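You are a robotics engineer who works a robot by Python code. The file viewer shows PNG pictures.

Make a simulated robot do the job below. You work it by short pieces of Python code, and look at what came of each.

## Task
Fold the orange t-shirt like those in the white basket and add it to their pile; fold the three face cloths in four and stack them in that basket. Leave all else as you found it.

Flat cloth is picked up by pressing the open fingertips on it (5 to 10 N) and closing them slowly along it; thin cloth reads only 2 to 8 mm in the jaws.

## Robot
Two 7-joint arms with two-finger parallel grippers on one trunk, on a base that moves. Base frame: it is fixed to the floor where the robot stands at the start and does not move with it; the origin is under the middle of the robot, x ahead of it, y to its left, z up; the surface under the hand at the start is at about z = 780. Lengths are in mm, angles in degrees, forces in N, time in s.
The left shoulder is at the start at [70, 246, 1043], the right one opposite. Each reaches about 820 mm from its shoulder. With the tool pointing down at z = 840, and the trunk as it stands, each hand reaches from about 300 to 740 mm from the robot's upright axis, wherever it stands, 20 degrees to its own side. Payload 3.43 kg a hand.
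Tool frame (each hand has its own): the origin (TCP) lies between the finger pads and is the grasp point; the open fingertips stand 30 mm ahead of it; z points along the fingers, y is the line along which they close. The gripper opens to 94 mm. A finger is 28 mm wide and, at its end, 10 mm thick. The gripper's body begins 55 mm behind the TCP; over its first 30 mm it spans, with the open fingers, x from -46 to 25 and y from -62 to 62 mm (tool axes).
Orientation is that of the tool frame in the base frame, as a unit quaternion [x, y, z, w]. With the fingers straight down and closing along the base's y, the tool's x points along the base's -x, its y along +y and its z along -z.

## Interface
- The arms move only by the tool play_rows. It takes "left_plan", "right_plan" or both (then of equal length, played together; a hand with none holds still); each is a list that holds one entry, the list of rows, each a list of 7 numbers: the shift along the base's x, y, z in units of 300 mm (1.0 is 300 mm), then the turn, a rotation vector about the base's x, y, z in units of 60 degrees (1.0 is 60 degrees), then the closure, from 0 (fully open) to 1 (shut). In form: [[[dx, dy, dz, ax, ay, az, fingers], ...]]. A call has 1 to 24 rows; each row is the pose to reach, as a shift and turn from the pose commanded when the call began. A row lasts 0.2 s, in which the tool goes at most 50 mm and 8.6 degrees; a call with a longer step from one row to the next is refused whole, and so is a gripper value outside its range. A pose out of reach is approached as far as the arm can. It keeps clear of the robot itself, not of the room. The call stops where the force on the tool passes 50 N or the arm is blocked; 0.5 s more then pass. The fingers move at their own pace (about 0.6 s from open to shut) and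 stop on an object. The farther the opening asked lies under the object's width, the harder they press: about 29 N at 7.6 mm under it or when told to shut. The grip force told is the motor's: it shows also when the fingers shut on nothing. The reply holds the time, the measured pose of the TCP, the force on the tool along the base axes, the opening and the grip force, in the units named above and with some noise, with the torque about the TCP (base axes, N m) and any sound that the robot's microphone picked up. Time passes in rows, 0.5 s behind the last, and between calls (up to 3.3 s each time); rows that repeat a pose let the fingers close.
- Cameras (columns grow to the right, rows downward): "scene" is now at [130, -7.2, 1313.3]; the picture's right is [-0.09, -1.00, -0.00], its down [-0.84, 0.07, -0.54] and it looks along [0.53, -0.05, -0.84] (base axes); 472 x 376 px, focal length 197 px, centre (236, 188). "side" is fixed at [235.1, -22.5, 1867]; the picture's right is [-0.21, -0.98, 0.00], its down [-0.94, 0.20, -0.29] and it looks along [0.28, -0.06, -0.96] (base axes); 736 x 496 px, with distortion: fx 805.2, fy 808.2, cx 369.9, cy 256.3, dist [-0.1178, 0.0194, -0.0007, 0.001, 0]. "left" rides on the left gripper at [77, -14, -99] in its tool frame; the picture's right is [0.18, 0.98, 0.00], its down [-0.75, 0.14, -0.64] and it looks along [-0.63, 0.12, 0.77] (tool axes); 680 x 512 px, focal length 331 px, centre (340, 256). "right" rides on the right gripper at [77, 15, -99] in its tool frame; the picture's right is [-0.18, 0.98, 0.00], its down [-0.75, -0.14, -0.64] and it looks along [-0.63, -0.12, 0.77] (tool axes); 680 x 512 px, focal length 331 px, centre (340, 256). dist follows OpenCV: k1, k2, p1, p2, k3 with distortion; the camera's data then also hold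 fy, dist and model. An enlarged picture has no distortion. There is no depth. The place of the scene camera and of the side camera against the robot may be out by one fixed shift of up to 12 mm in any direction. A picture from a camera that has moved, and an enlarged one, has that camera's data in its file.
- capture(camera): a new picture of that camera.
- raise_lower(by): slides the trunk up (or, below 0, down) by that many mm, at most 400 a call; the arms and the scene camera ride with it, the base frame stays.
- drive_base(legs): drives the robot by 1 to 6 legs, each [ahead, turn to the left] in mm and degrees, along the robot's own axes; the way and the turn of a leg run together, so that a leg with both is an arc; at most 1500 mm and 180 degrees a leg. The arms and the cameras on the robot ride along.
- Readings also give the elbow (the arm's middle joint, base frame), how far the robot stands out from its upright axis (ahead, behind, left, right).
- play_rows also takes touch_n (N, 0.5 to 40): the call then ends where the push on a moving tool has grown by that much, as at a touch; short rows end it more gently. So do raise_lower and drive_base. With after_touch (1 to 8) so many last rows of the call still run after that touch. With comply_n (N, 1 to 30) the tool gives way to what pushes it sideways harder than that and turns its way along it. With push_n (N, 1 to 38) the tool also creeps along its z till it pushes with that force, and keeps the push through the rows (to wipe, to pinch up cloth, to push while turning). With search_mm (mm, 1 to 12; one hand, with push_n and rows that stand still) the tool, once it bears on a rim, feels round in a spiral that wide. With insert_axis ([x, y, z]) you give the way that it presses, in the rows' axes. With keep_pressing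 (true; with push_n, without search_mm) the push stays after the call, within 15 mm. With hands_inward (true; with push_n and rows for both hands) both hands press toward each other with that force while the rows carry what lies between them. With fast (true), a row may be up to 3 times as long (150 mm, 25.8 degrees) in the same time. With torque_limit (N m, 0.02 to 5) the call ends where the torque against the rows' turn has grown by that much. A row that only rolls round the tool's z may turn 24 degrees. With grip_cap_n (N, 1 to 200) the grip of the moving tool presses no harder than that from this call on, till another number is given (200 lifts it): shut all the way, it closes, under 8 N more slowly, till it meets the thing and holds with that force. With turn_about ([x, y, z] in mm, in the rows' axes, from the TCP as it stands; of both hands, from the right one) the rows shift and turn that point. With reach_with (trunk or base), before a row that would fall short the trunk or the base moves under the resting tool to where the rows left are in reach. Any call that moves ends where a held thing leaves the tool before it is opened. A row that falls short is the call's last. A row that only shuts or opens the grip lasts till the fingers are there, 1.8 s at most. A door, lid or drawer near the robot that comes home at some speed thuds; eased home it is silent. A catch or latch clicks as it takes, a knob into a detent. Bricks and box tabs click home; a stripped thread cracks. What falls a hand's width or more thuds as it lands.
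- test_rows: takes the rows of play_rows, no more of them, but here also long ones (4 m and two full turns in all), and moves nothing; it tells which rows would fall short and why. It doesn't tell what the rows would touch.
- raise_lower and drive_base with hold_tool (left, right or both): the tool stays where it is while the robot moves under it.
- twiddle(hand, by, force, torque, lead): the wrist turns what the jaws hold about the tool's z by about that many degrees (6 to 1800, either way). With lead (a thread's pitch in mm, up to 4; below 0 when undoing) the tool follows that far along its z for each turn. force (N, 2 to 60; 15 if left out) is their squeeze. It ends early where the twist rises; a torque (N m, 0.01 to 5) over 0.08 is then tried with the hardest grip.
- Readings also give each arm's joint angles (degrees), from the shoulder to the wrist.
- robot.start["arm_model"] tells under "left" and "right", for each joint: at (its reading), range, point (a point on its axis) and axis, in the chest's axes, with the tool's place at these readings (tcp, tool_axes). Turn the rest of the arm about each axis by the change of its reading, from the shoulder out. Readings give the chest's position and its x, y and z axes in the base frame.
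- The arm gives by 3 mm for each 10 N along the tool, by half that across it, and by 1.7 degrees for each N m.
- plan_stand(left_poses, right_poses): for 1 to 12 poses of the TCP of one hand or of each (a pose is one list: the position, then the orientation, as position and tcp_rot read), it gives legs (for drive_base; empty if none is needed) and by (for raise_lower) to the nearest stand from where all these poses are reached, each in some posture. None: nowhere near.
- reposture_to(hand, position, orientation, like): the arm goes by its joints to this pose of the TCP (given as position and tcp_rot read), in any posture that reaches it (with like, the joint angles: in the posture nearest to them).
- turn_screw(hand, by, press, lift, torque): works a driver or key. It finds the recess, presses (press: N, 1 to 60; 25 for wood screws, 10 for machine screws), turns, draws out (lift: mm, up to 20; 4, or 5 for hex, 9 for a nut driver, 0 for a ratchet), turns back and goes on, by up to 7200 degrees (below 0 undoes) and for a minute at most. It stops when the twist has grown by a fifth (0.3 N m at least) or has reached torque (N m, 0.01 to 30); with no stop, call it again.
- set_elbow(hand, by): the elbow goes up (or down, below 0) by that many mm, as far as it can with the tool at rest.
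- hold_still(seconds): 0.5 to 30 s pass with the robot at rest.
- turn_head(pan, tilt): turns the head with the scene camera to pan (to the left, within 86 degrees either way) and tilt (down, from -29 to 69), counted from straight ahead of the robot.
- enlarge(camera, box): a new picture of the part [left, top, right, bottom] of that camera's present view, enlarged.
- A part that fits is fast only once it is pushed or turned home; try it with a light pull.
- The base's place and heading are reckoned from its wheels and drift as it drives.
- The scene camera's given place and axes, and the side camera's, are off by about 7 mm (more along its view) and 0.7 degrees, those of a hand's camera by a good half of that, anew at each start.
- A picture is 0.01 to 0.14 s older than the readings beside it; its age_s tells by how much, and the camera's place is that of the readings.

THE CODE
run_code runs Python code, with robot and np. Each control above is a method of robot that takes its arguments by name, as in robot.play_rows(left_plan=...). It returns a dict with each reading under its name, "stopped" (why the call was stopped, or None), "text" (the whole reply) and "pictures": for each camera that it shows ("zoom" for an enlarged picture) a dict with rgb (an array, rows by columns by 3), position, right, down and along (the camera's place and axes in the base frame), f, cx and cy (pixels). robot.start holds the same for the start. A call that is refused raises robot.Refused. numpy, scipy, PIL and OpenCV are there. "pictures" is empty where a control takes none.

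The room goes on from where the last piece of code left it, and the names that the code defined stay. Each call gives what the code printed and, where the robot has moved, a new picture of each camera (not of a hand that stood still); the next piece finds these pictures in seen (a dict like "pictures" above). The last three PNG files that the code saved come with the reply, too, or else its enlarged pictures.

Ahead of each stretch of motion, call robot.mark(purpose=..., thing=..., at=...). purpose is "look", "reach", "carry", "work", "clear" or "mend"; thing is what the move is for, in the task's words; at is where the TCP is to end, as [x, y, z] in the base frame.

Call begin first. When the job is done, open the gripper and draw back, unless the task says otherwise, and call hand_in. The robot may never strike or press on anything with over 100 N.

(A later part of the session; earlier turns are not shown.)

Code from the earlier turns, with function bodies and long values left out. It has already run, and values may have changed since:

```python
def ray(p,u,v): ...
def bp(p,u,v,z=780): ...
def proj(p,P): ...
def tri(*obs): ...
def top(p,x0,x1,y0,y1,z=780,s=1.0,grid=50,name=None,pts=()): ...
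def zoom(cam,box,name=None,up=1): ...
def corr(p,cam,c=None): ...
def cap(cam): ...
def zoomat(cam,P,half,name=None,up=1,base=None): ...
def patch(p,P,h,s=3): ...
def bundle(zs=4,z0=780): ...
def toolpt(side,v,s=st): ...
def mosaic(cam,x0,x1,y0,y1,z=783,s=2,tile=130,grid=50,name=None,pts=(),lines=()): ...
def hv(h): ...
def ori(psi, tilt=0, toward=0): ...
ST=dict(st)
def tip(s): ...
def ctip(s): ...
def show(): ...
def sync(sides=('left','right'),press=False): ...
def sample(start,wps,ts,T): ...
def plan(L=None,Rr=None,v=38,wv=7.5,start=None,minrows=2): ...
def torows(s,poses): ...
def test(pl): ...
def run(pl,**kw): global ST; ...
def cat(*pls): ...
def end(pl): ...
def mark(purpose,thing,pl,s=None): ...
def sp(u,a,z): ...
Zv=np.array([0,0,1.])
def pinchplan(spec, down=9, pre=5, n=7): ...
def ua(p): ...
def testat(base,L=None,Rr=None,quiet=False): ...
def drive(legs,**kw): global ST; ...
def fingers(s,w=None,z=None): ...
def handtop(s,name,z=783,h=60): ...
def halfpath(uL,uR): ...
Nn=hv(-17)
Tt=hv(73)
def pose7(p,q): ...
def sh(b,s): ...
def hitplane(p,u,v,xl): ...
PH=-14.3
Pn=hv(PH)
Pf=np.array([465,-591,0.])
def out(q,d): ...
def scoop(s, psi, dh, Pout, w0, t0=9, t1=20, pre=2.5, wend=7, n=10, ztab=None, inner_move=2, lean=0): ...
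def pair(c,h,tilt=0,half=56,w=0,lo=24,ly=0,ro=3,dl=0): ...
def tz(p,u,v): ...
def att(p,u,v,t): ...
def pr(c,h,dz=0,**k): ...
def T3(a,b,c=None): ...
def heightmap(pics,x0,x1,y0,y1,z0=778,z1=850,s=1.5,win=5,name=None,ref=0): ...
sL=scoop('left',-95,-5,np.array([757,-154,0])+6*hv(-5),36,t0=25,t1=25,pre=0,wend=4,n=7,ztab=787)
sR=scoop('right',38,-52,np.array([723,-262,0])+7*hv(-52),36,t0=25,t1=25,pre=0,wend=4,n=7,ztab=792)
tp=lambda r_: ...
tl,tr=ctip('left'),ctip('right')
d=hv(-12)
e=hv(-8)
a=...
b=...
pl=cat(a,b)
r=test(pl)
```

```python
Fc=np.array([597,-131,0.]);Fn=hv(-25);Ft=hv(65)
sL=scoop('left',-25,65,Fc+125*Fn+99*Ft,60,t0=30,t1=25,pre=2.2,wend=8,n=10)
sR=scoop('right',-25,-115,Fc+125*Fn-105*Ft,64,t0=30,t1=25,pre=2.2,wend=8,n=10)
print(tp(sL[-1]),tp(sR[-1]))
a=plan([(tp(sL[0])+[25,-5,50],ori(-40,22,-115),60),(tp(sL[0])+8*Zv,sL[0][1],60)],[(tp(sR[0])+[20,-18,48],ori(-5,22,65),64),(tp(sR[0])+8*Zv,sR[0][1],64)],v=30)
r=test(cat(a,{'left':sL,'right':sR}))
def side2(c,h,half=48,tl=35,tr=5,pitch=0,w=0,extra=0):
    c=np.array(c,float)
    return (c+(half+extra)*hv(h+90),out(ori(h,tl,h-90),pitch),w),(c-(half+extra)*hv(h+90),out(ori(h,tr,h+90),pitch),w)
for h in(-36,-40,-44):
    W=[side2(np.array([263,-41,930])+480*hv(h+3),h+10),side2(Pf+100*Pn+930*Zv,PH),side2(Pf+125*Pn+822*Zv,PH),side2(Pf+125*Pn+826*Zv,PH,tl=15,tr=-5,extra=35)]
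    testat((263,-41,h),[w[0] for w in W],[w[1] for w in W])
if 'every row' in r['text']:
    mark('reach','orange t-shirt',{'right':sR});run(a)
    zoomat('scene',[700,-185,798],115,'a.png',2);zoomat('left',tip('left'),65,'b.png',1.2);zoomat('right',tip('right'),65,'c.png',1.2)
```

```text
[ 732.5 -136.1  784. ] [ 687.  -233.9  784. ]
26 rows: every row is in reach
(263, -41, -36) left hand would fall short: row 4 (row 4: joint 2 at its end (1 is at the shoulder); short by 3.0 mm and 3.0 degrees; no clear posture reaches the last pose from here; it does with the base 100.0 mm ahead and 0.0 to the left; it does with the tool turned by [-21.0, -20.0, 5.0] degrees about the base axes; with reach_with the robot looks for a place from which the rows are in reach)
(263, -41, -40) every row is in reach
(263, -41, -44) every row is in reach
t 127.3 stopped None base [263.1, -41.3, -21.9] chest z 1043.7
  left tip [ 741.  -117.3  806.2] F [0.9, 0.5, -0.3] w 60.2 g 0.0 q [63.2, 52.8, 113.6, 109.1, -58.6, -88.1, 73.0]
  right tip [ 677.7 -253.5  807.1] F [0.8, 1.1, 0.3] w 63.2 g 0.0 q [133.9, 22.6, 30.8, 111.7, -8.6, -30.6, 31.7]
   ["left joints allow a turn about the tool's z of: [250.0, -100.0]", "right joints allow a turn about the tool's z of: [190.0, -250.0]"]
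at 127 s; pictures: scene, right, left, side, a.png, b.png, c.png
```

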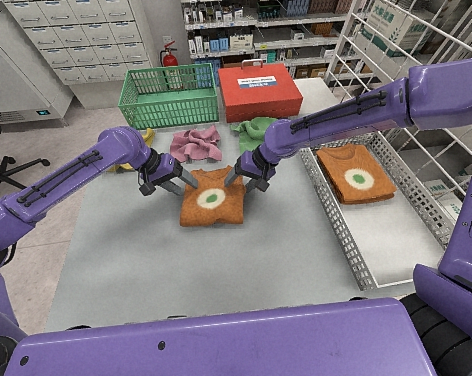

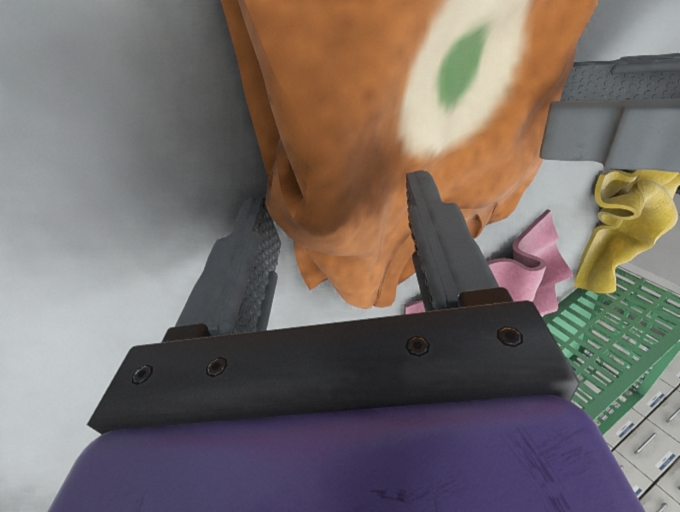

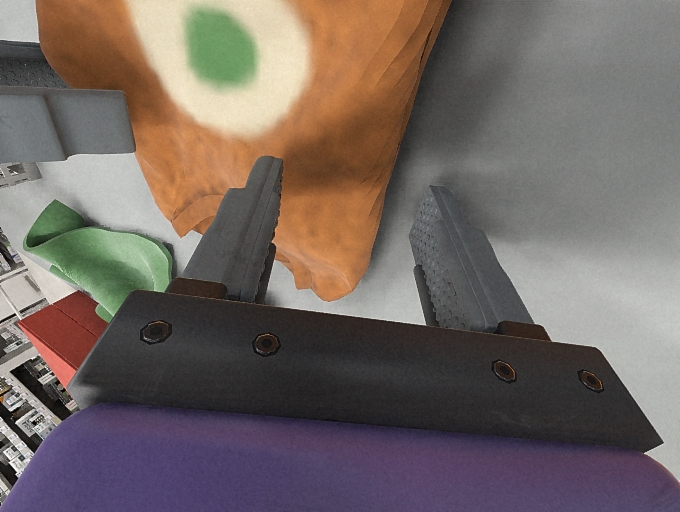

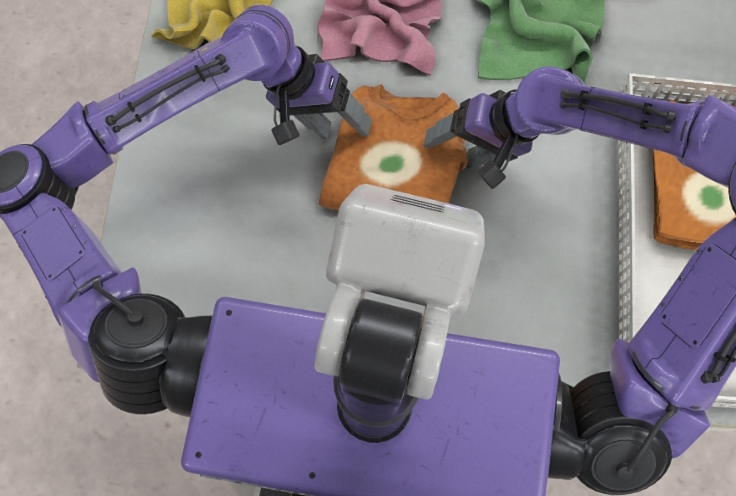

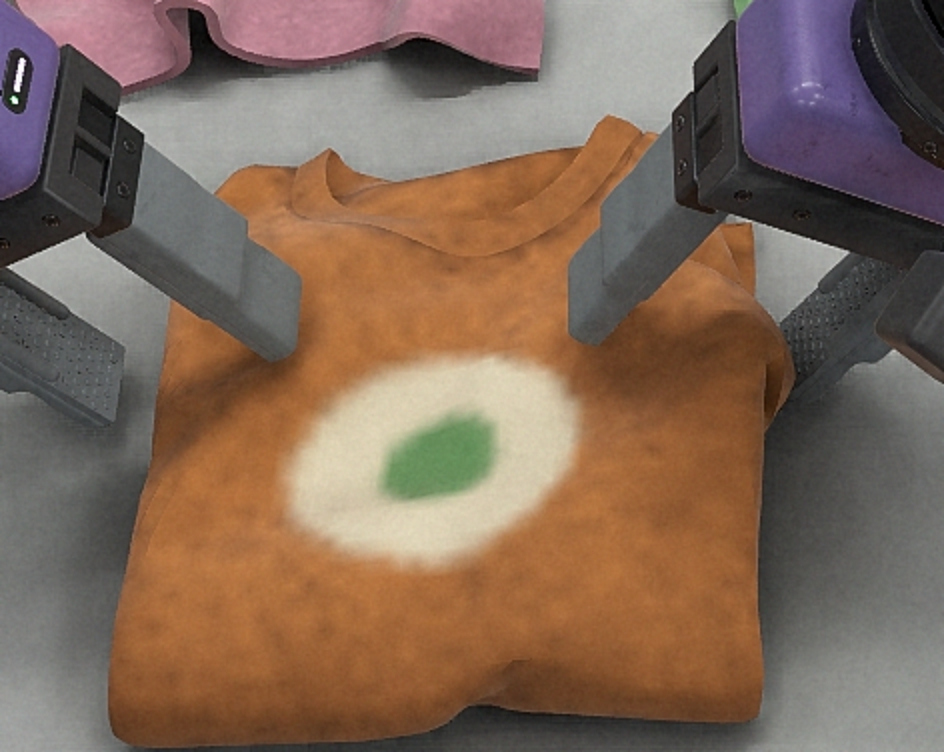

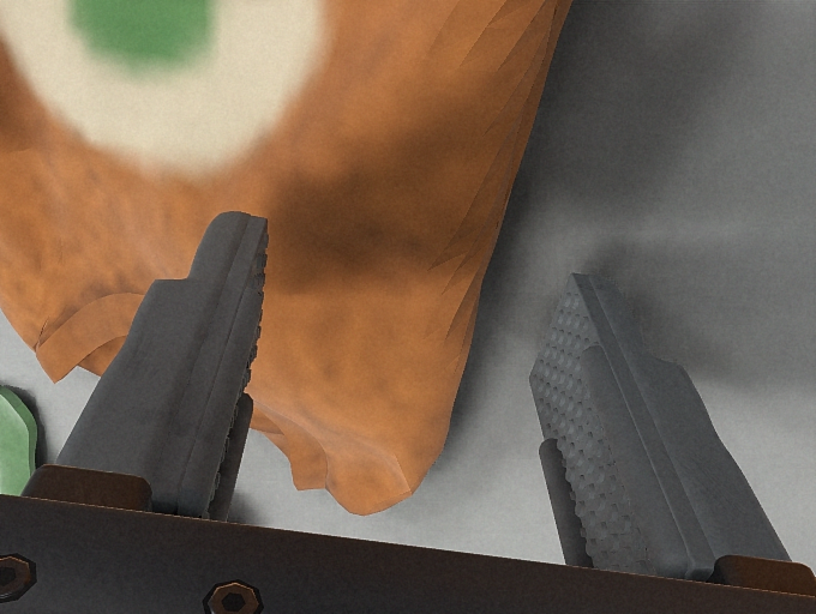

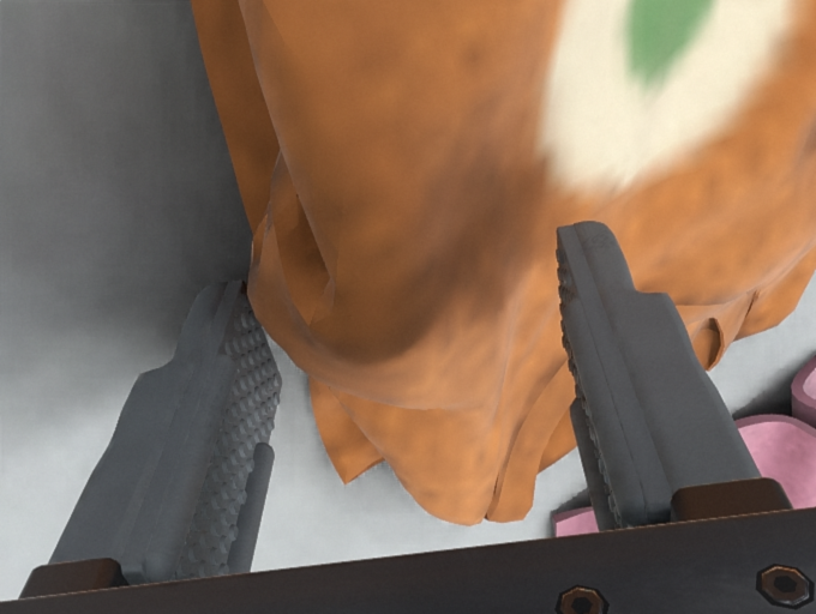

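```python
sL=scoop('left',-25,65,Fc+125*Fn+96*Ft,60,t0=30,t1=25,pre=1.7,wend=8,n=10)
sR=scoop('right',-25,-115,Fc+125*Fn-104*Ft,64,t0=30,t1=25,pre=1.7,wend=8,n=10)
a=plan([(tp(sL[0]),None,60)],[(tp(sR[0]),None,64)],v=8)
pl=cat(a,{'left':sL[1:]+[sL[-1]]*2,'right':sR[1:]+[sR[-1]]*2});run(pl)
if not ST['stopped']:
    tl,tr=tip('left'),tip('right');print(np.linalg.norm(tl-tr))
    pl=plan([(tl+45*Zv,ori(-25,30,-115),0)],[(tr+45*Zv,None,0)],v=14)
    mark('carry','orange t-shirt',pl);run(pl)
zoomat('scene',[700,-185,820],125,'a.png',2);zoomat('left',tip('left'),90,'b.png',1.2);zoomat('right',tip('right'),90,'c.png',1.2);
```

```text
t 130.4 stopped None base [263.1, -41.3, -21.9] chest z 1043.7
  left tip [ 731.4 -136.8  788.1] F [3.9, 4.7, 7.5] w 7.2 g 5.5 q [66.0, 47.6, 108.5, 108.2, -64.2, -89.4, 79.4]
  right tip [ 685.9 -234.3  788.3] F [-4.8, -4.6, 9.4] w 8.6 g 27.5 q [132.4, 13.3, 30.9, 108.1, -7.6, -29.9, 35.8]
   ["left joints allow a turn about the tool's z of: [260.0, -100.0]", "right joints allow a turn about the tool's z of: [180.0, -260.0]"]
107.61267706149735
t 132.3 stopped None base [263.1, -41.3, -21.9] chest z 1044.0
  left tip [ 730.9 -136.8  833. ] F [0.6, 0.5, -1.0] w 6.4 g 3.0 q [67.8, 50.2, 112.2, 109.8, -57.2, -89.5, 78.4]
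  right tip [ 685.6 -234.3  833.5] F [-0.1, 1.5, -0.8] w 8.3 g 27.6 q [139.0, 14.9, 32.0, 109.6, -4.5, -35.6, 38.5]
   ["left joints allow a turn about the tool's z of: [260.0, -100.0]", "right joints allow a turn about the tool's z of: [170.0, -260.0]"]
at 133 s; pictures: scene, right, left, side, a.png, b.png, c.png
```

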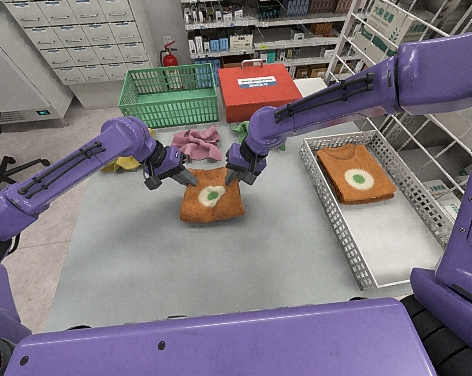

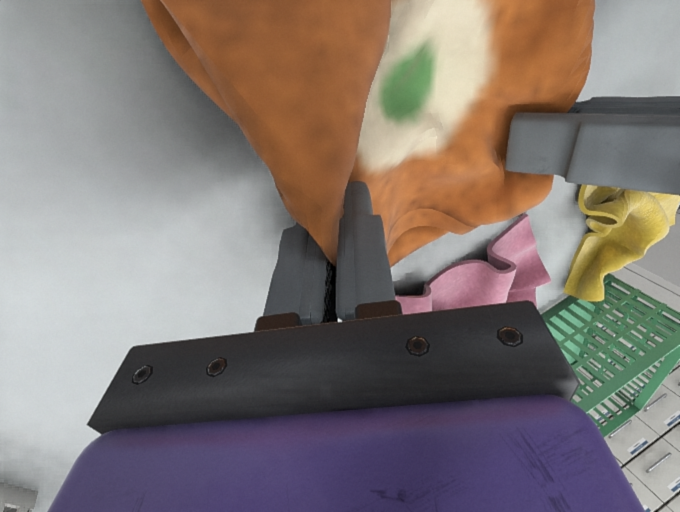

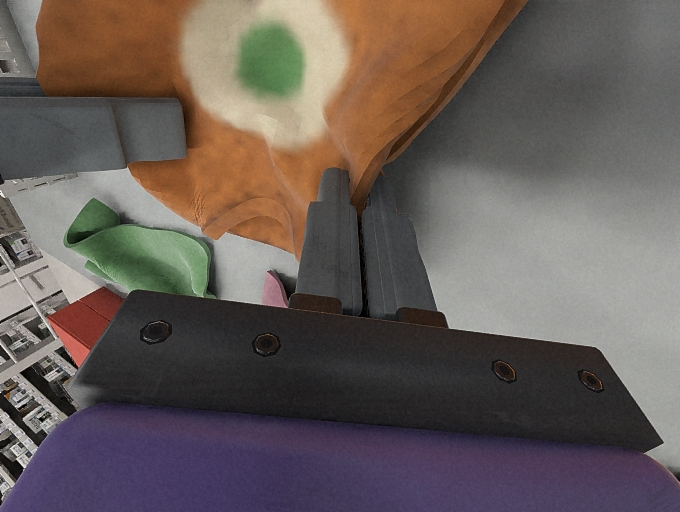

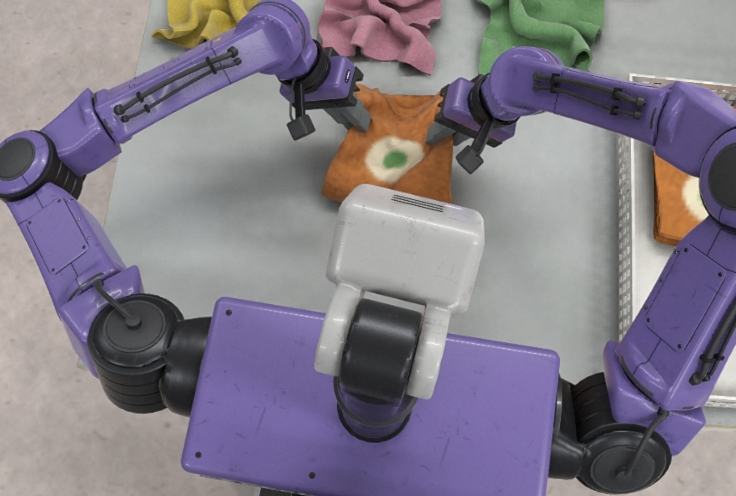

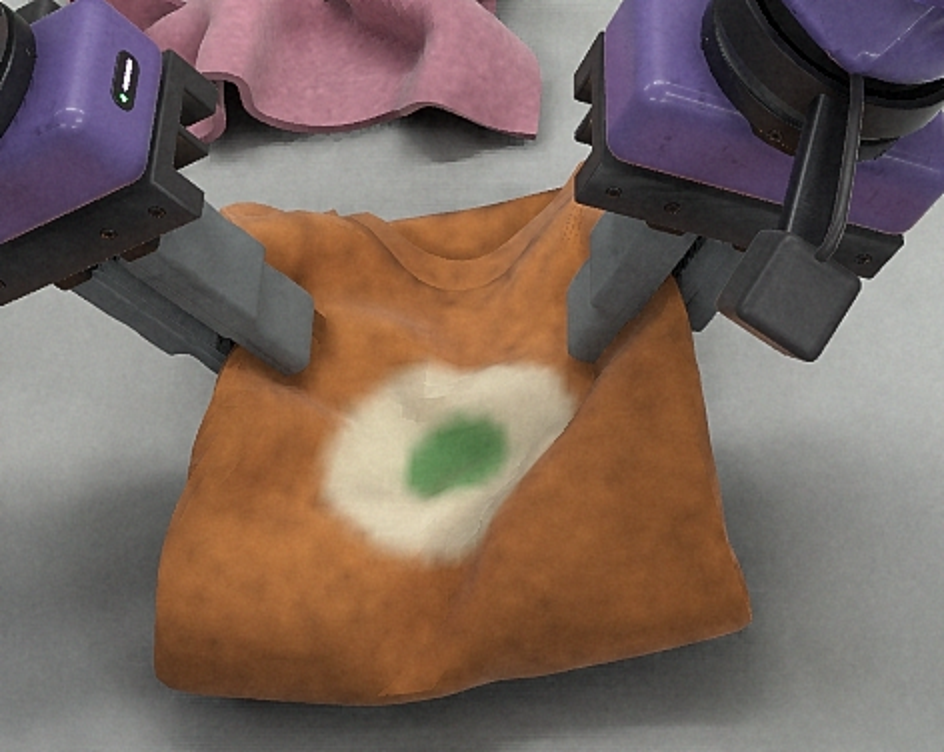

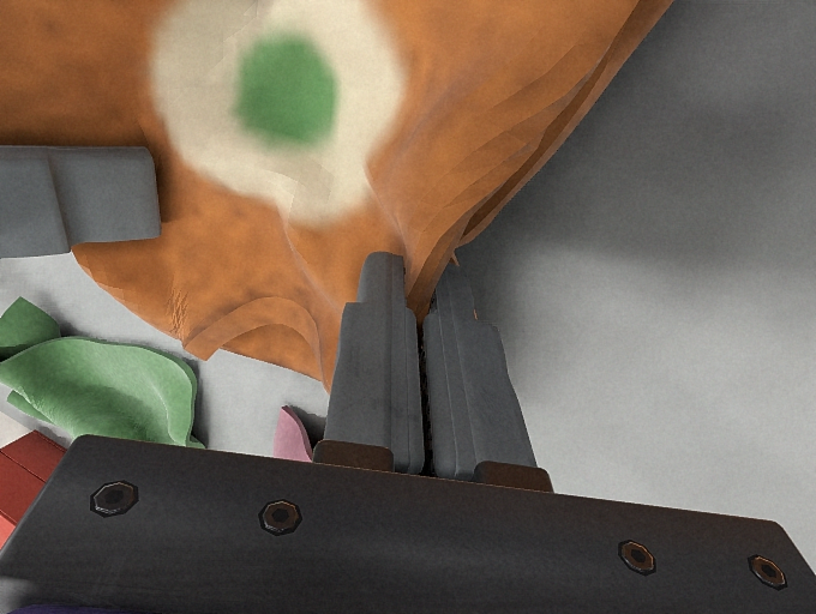

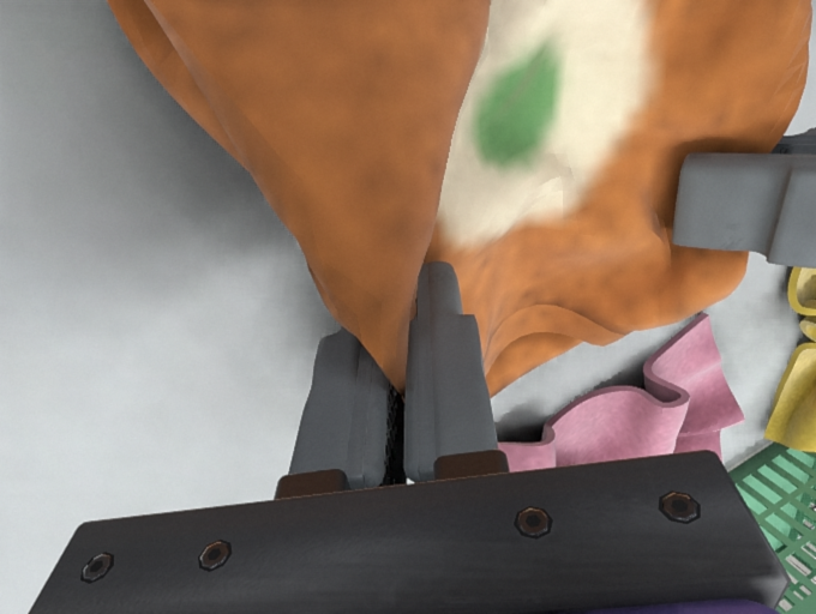

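```python
c=(tip('left')+tip('right'))/2
W=[side2([c[0]+5,c[1]-5,880],-22,half=53,tl=33,tr=22),side2([c[0]+15,c[1]-40,920],-12,half=53,tl=36,tr=18)]
pl=plan([w[0] for w in W],[w[1] for w in W],v=22,wv=5);r=test(pl)
if 'every row' in r['text']:
    robot.mark(purpose='carry',thing='orange t-shirt',at=[573,-673,852]);run(pl);drive([[0,-19]])
print('elbow',ST['right_elbow'],np.array(ST['right_elbow'])@Nn,np.array(ST['right_elbow'])@Tt)
c=(tip('left')+tip('right'))/2
Ms=zoomat('scene',c-20*Zv,135,'a.png',2);Md=zoomat('side',c-20*Zv,135,'b.png',1.4);mosaic('scene',400,750,-800,-450,z=812,s=2.4,name='c.png');
```

```text
7 rows: every row is in reach
t 135.1 stopped None base [263.1, -41.3, -21.9] chest z 1043.4
  left tip [ 734.1 -173.3  919.8] F [1.1, 1.1, -1.0] w 4.5 g 28.6 q [75.8, 47.7, 115.1, 110.9, -56.5, -86.7, 95.4]
  right tip [ 712.  -277.3  920.3] F [0.3, 0.9, -1.2] w 8.3 g 26.7 q [141.5, 15.8, 35.9, 93.5, 0.8, -67.1, 39.2]
   ["left joints allow a turn about the tool's z of: [280.0, -80.0]", "right joints allow a turn about the tool's z of: [160.0, -290.0]"]
t 137.0 stopped None base [268.9, -37.5, -41.1] chest z 1043.4
  left tip [ 662.4 -322.   919.7] F [1.3, 0.2, -0.8] w 4.5 g 29.4 q [76.0, 47.7, 114.9, 111.0, -56.6, -86.5, 95.6]
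  right tip [ 608.  -412.5  920.2] F [0.5, 0.6, -1.9] w 8.3 g 26.5 q [141.4, 15.8, 35.9, 93.4, 0.8, -67.2, 39.1]
elbow [261.0, -446.0, 1250.0] 379.99332161269285 -350.2029062268795
at 137 s; pictures: scene, right, left, side, a.png, b.png, c.png
```

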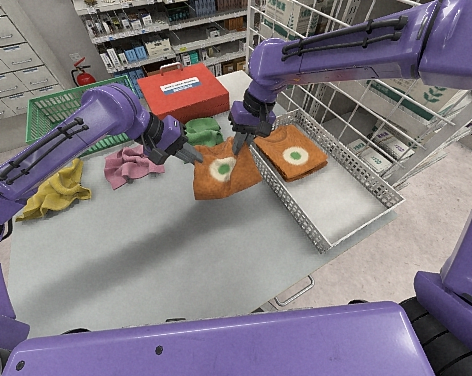

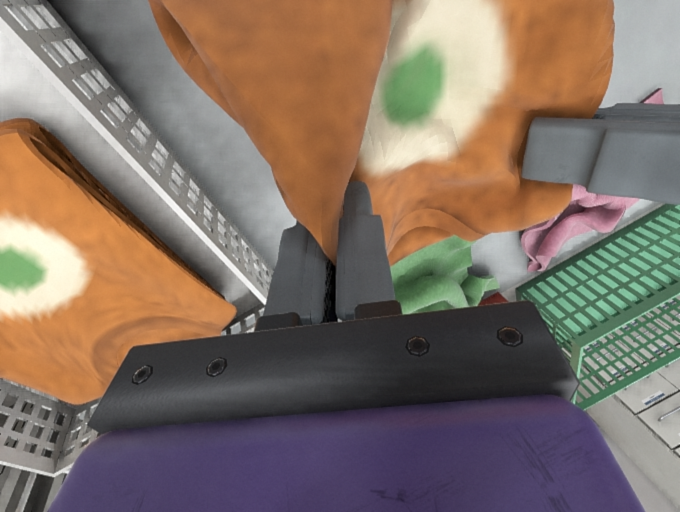

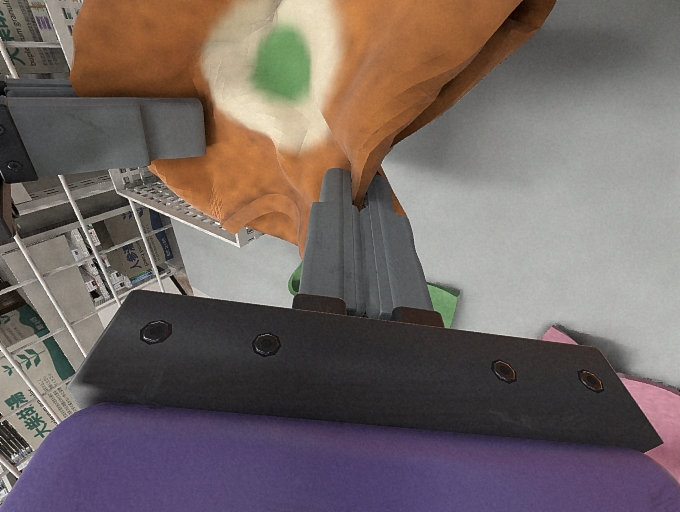

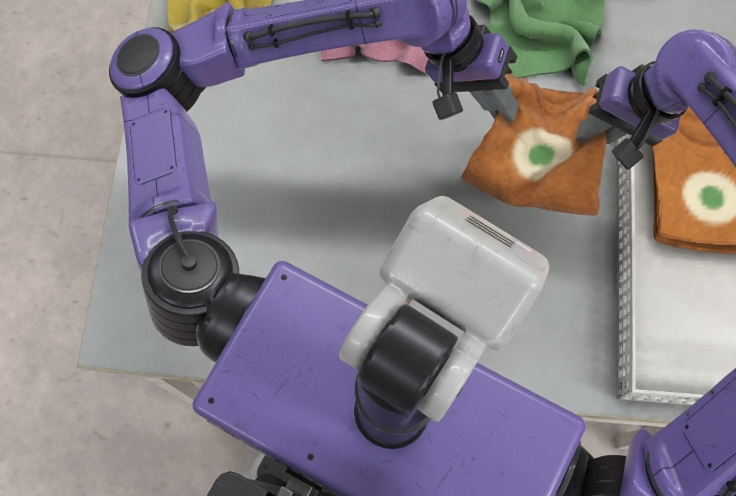

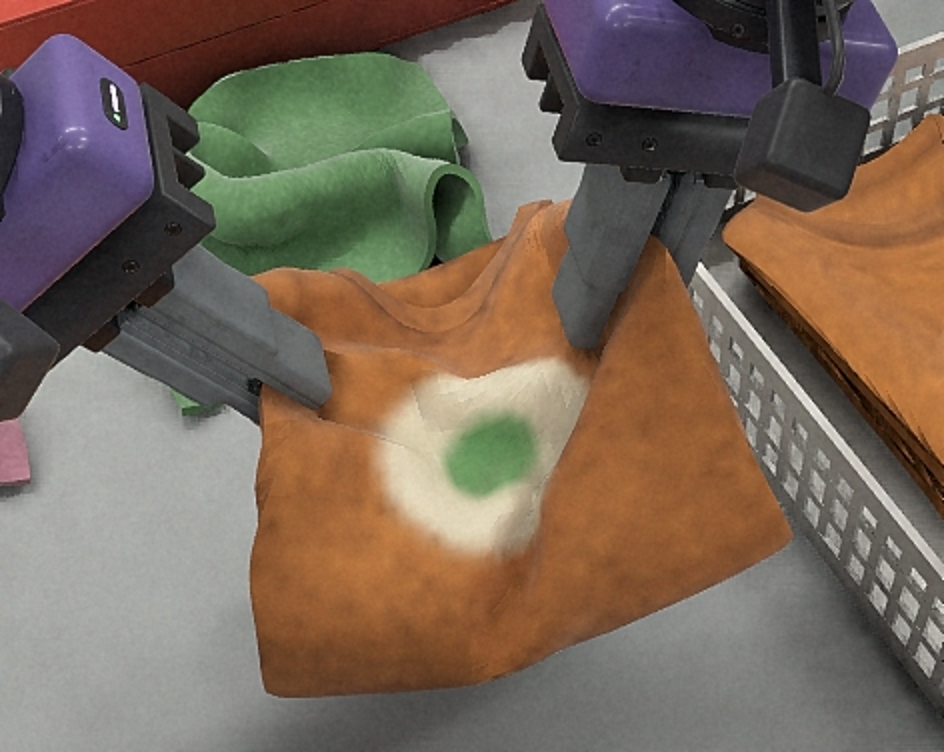

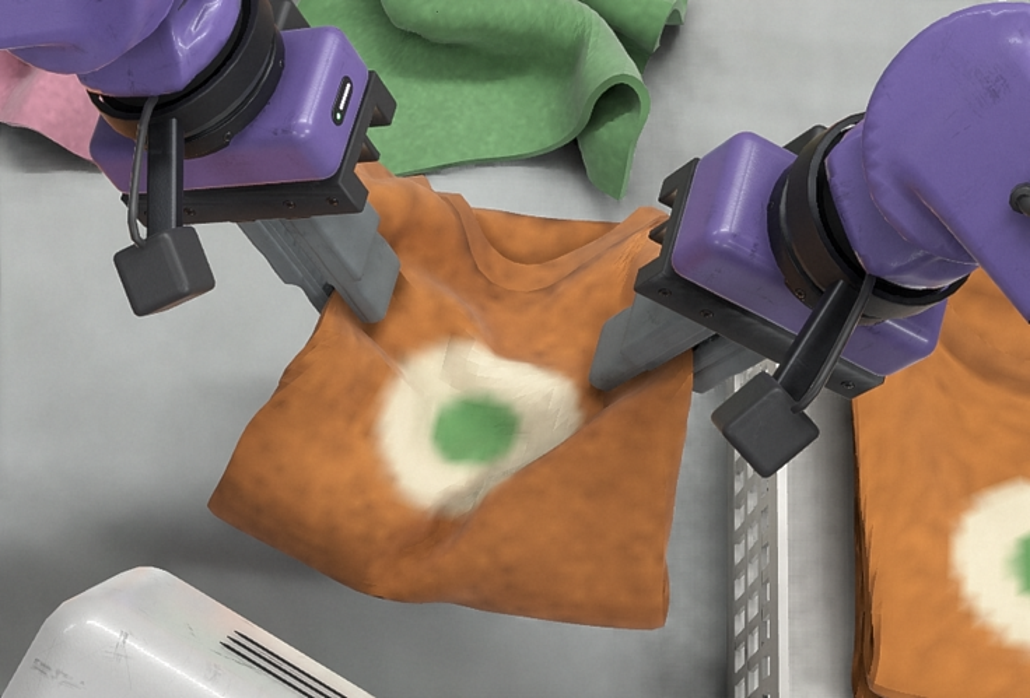

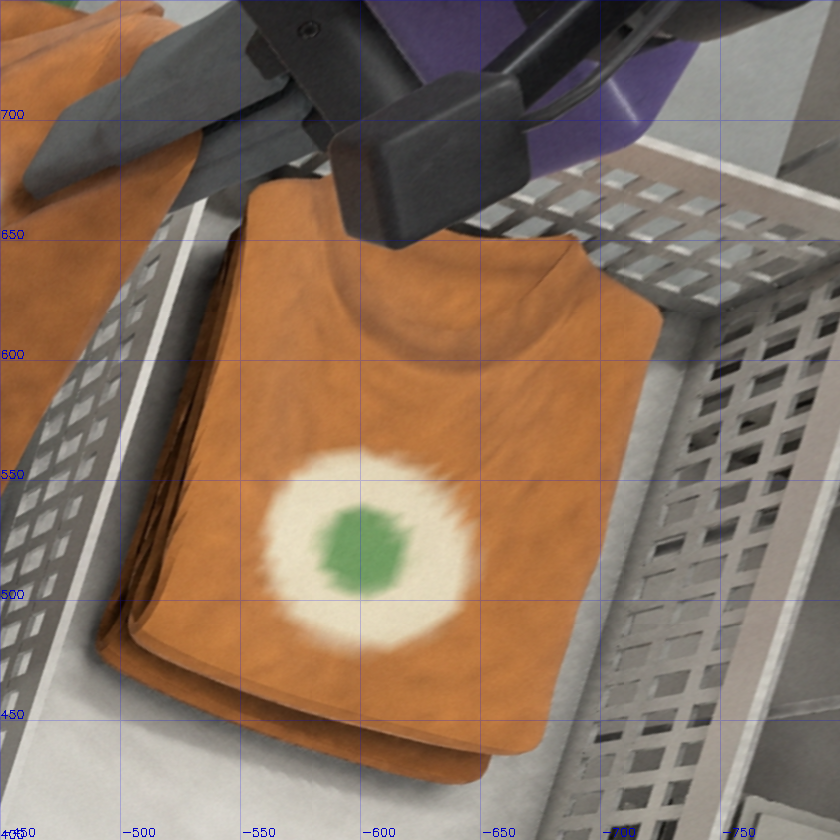

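```python
Ml=corr(zoom('left',[300,0,600,260],'a.png',1.4),'left')
print('foldL',T3((270,695),(208,507)),'foldR',T3((790,540),(666,628)),'mid',T3((490,682),(380,597)),'tipR',T3((535,202),(638,207)))
for uv in((555,5),(480,88),(406,212),(398,195)):
    o,d=ray(cap('left'),*uv);t=tip('left');print(uv,[(np.array([(o+d*k-t)@hv(-31),(o+d*k-t)@hv(59),(o+d*k-t)[2]])).round() for k in(130,160,200,240)])
```

```text
foldL (array([ 617.4, -246.4,  846. ]), [0.2, 0.2]) foldR (array([ 517.3, -407.2,  873.7]), [1.3, 1.3]) mid (array([ 567. , -307.1,  838.9]), [1.2, 1.2]) tipR (array([ 683.6, -441.7,  902.5]), [5.5, 5.5])
(555, 5) [array([-78.,  41., -14.]), array([-80.,  37., -44.]), array([-82.,  31., -83.]), array([ -84.,   24., -123.])]
(480, 88) [array([-54.,  31., -11.]), array([-50.,  24., -40.]), array([-45.,  15., -79.]), array([ -39.,    6., -117.])]
(406, 212) [array([-10.,  27.,   5.]), array([  4.,  19., -21.]), array([ 23.,   9., -54.]), array([ 42.,  -2., -88.])]
(398, 195) [array([-15.,  22.,   4.]), array([ -2.,  12., -21.]), array([ 16.,   0., -55.]), array([ 33., -12., -89.])]
at 137 s; pictures: a.png
```

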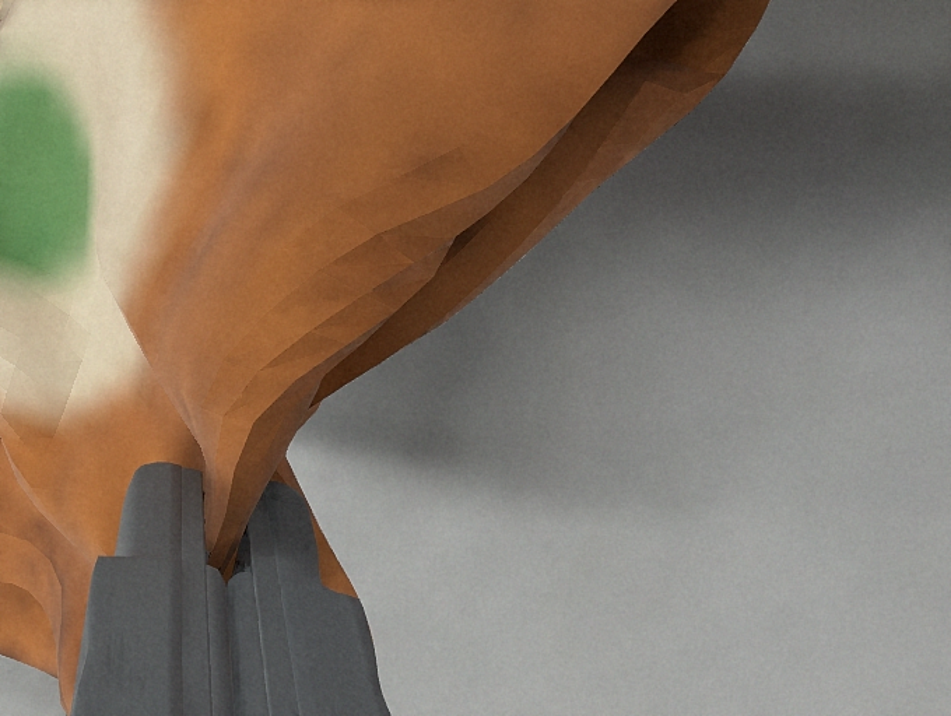

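```python
PH=-15.6;Pn=hv(PH);Pt=hv(PH+90);Pf=np.array([461,-588,0.])
W=[side2([628,-385,965],-29,half=53,tl=37,tr=16),side2([590,-500,975],-21,half=53,tl=38,tr=11),side2(Pf+92*Pn+4*Pt+955*Zv,PH,half=53,tl=38,tr=8),side2(Pf+94*Pn+915*Zv,PH,half=53,tl=38,tr=8)]
pl=plan([w[0] for w in W],[w[1] for w in W],v=28,wv=5)
W2=[side2(Pf+100*Pn+895*Zv,PH,half=53,tl=38,tr=8),side2(Pf+120*Pn+865*Zv,PH,half=53,tl=38,tr=8),side2(Pf+133*Pn+826*Zv,PH,half=54,tl=38,tr=8)]
pl2=plan([w[0] for w in W2],[w[1] for w in W2],v=16,start=end(pl));pl=cat(pl,pl2);r=test(pl)
if 'every row' in r['text']:
    mark('carry','orange t-shirt',pl);run(pl)
print('elbow',ST['right_elbow'],np.array(ST['right_elbow'])@Nn,np.array(ST['right_elbow'])@Tt)
Ms=zoomat('scene',[565,-618,830],135,'a.png',2);mosaic('scene',400,750,-800,-450,z=832,s=2.4,name='c.png',lines=[[[487,-504],[440,-674],[620,-725],[671,-555],[487,-504]]]);
```

```text
23 rows: every row is in reach
t 141.9 stopped None base [268.9, -37.5, -41.1] chest z 1044.5
  left tip [ 599.8 -570.5  837.6] F [-2.5, -0.9, 17.4] w 4.5 g 29.7 q [78.4, 1.1, 100.6, 62.9, -84.3, -64.1, 102.3]
  right tip [ 572.8 -674.5  834. ] F [-1.6, -1.4, 12.5] w 8.3 g 26.4 q [111.2, 18.8, 31.0, 45.3, -2.6, -90.6, 6.4]
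   ["left joints allow a turn about the tool's z of: [270.0, -70.0]", "right joints allow a turn about the tool's z of: [180.0, -190.0]"]
elbow [305.0, -507.0, 1122.0] 439.90540486315336 -395.67314133282423
at 142 s; pictures: scene, right, left, side, a.png, c.png
```

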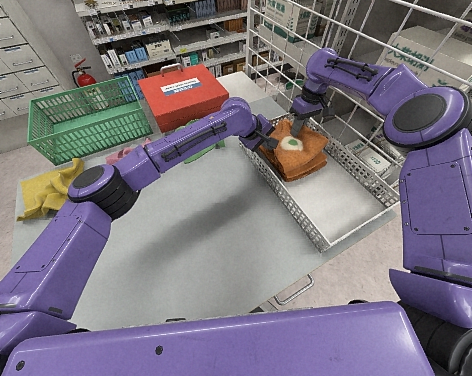

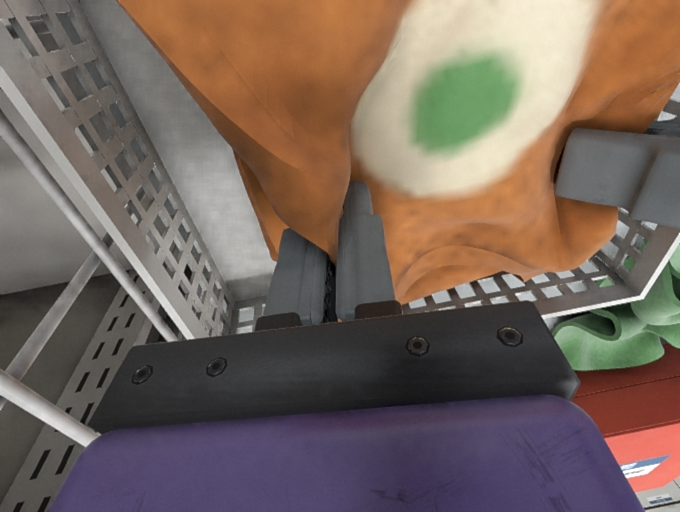

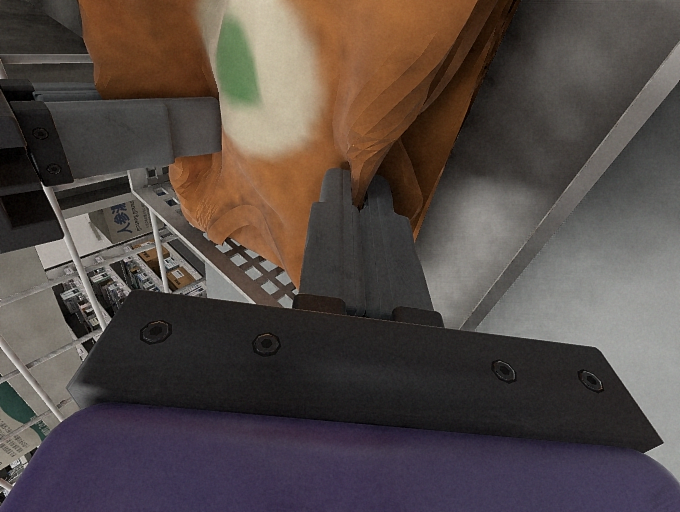

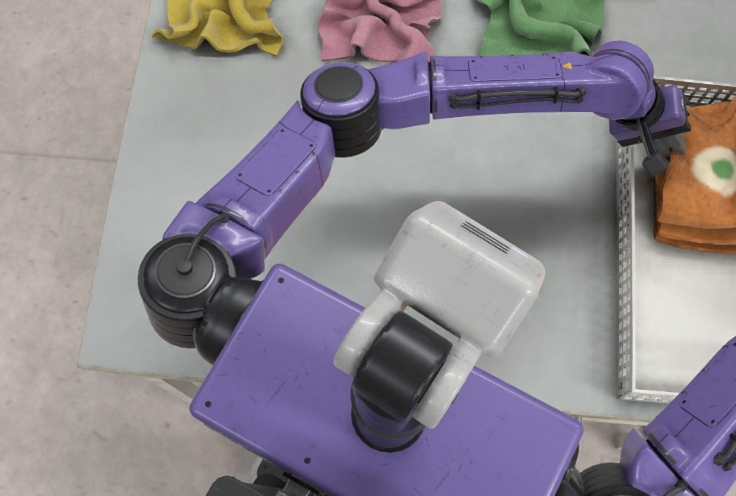

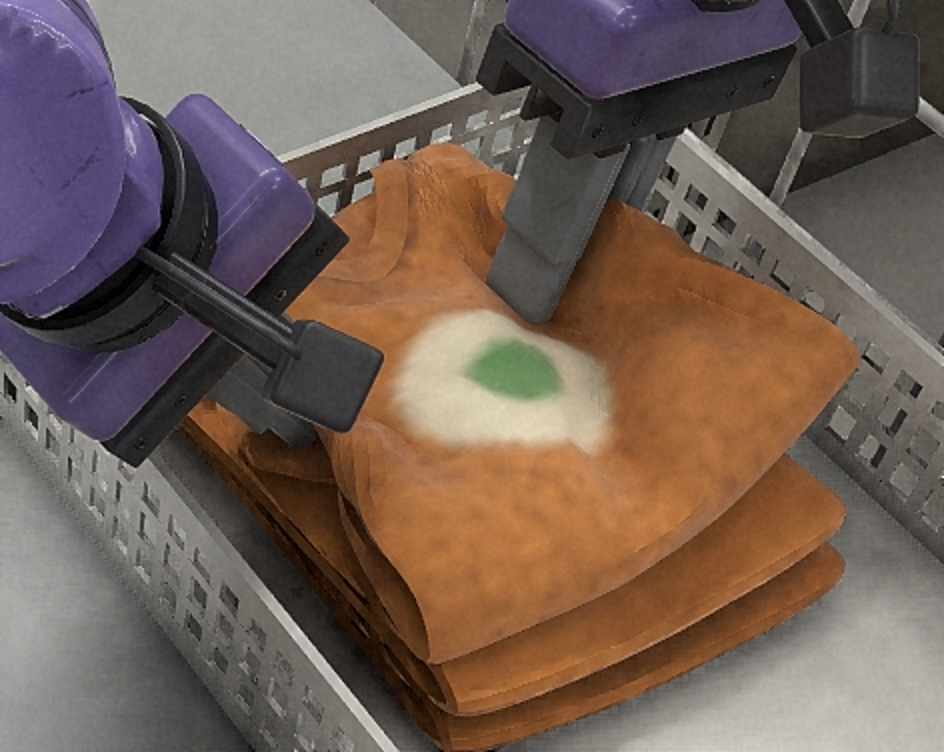

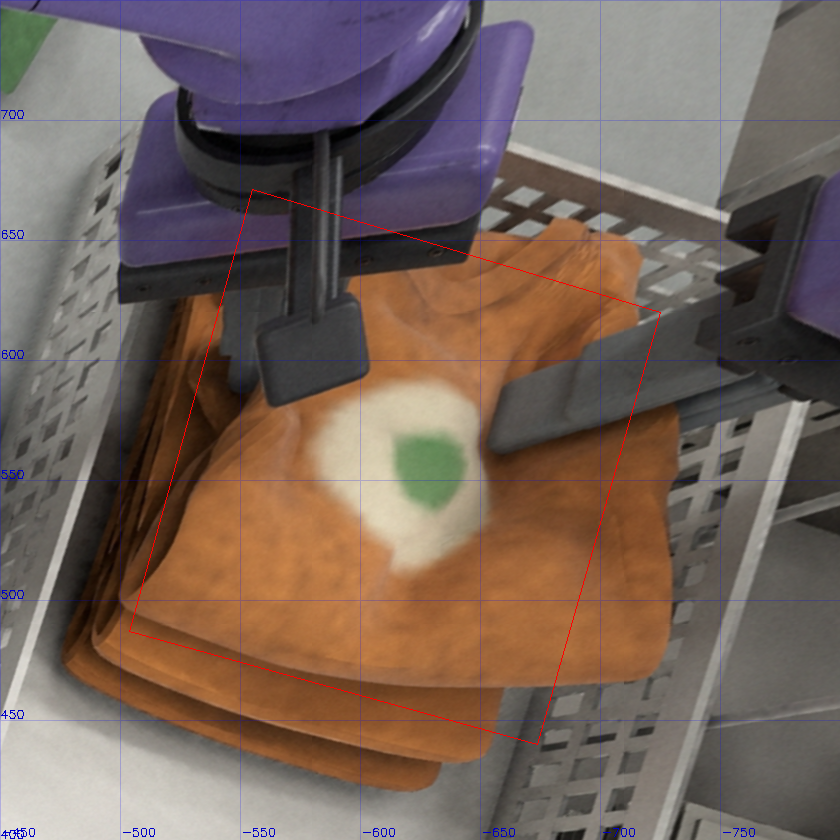

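```python
tl,tr=tip('left'),tip('right')
a=plan([(tl+3*Zv,None,0),(tl+12*Pt+14*Zv,ori(PH,30,PH-90),40)],[(tr+3*Zv,None,0),(tr-17*Pt+10*Zv,ori(PH,1,PH+90),42)],v=10)
b=plan([(tl+36*Pt+24*Zv,ori(PH,24,PH-90),40),(tl+120*Pt+[20,0,85],ori(PH-10,18,PH-90),40)],[(tr-36*Pt+18*Zv,ori(PH,-6,PH+90),42),(tr-20*Pt+[0,0,95],ori(PH,-6,PH+90),42)],v=20,start=end(a))
pl=cat(a,b);r=test(pl)
if 'every row' in r['text']:
    mark('clear','orange t-shirt',pl);run(pl)
Ms=zoomat('scene',[565,-618,830],115,'a.png',2);mosaic('scene',400,750,-800,-450,z=840,s=2.4,name='b.png',lines=[[[487,-504],[440,-674],[620,-725],[671,-555],[487,-504]]]);Ml=zoomat('left',[580,-560,825],110,'c.png',1.4)
```

```text
15 rows: every row is in reach
t 145.5 stopped None base [268.9, -37.5, -41.1] chest z 1042.4
  left tip [ 652.4 -454.5  922.8] F [-0.5, -1.2, -0.6] w 39.8 g 0.1 q [92.1, 12.4, 102.2, 74.8, -59.1, -102.2, 109.8]
  right tip [ 567.5 -693.8  929.1] F [0.6, 0.2, -0.1] w 41.8 g 0.0 q [124.7, 16.0, 26.9, 51.2, -9.3, -93.6, 13.3]
   ["left joints allow a turn about the tool's z of: [290.0, -110.0]", "right joints allow a turn about the tool's z of: [180.0, -200.0]"]
at 145 s; pictures: scene, right, left, side, a.png, b.png, c.png
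```

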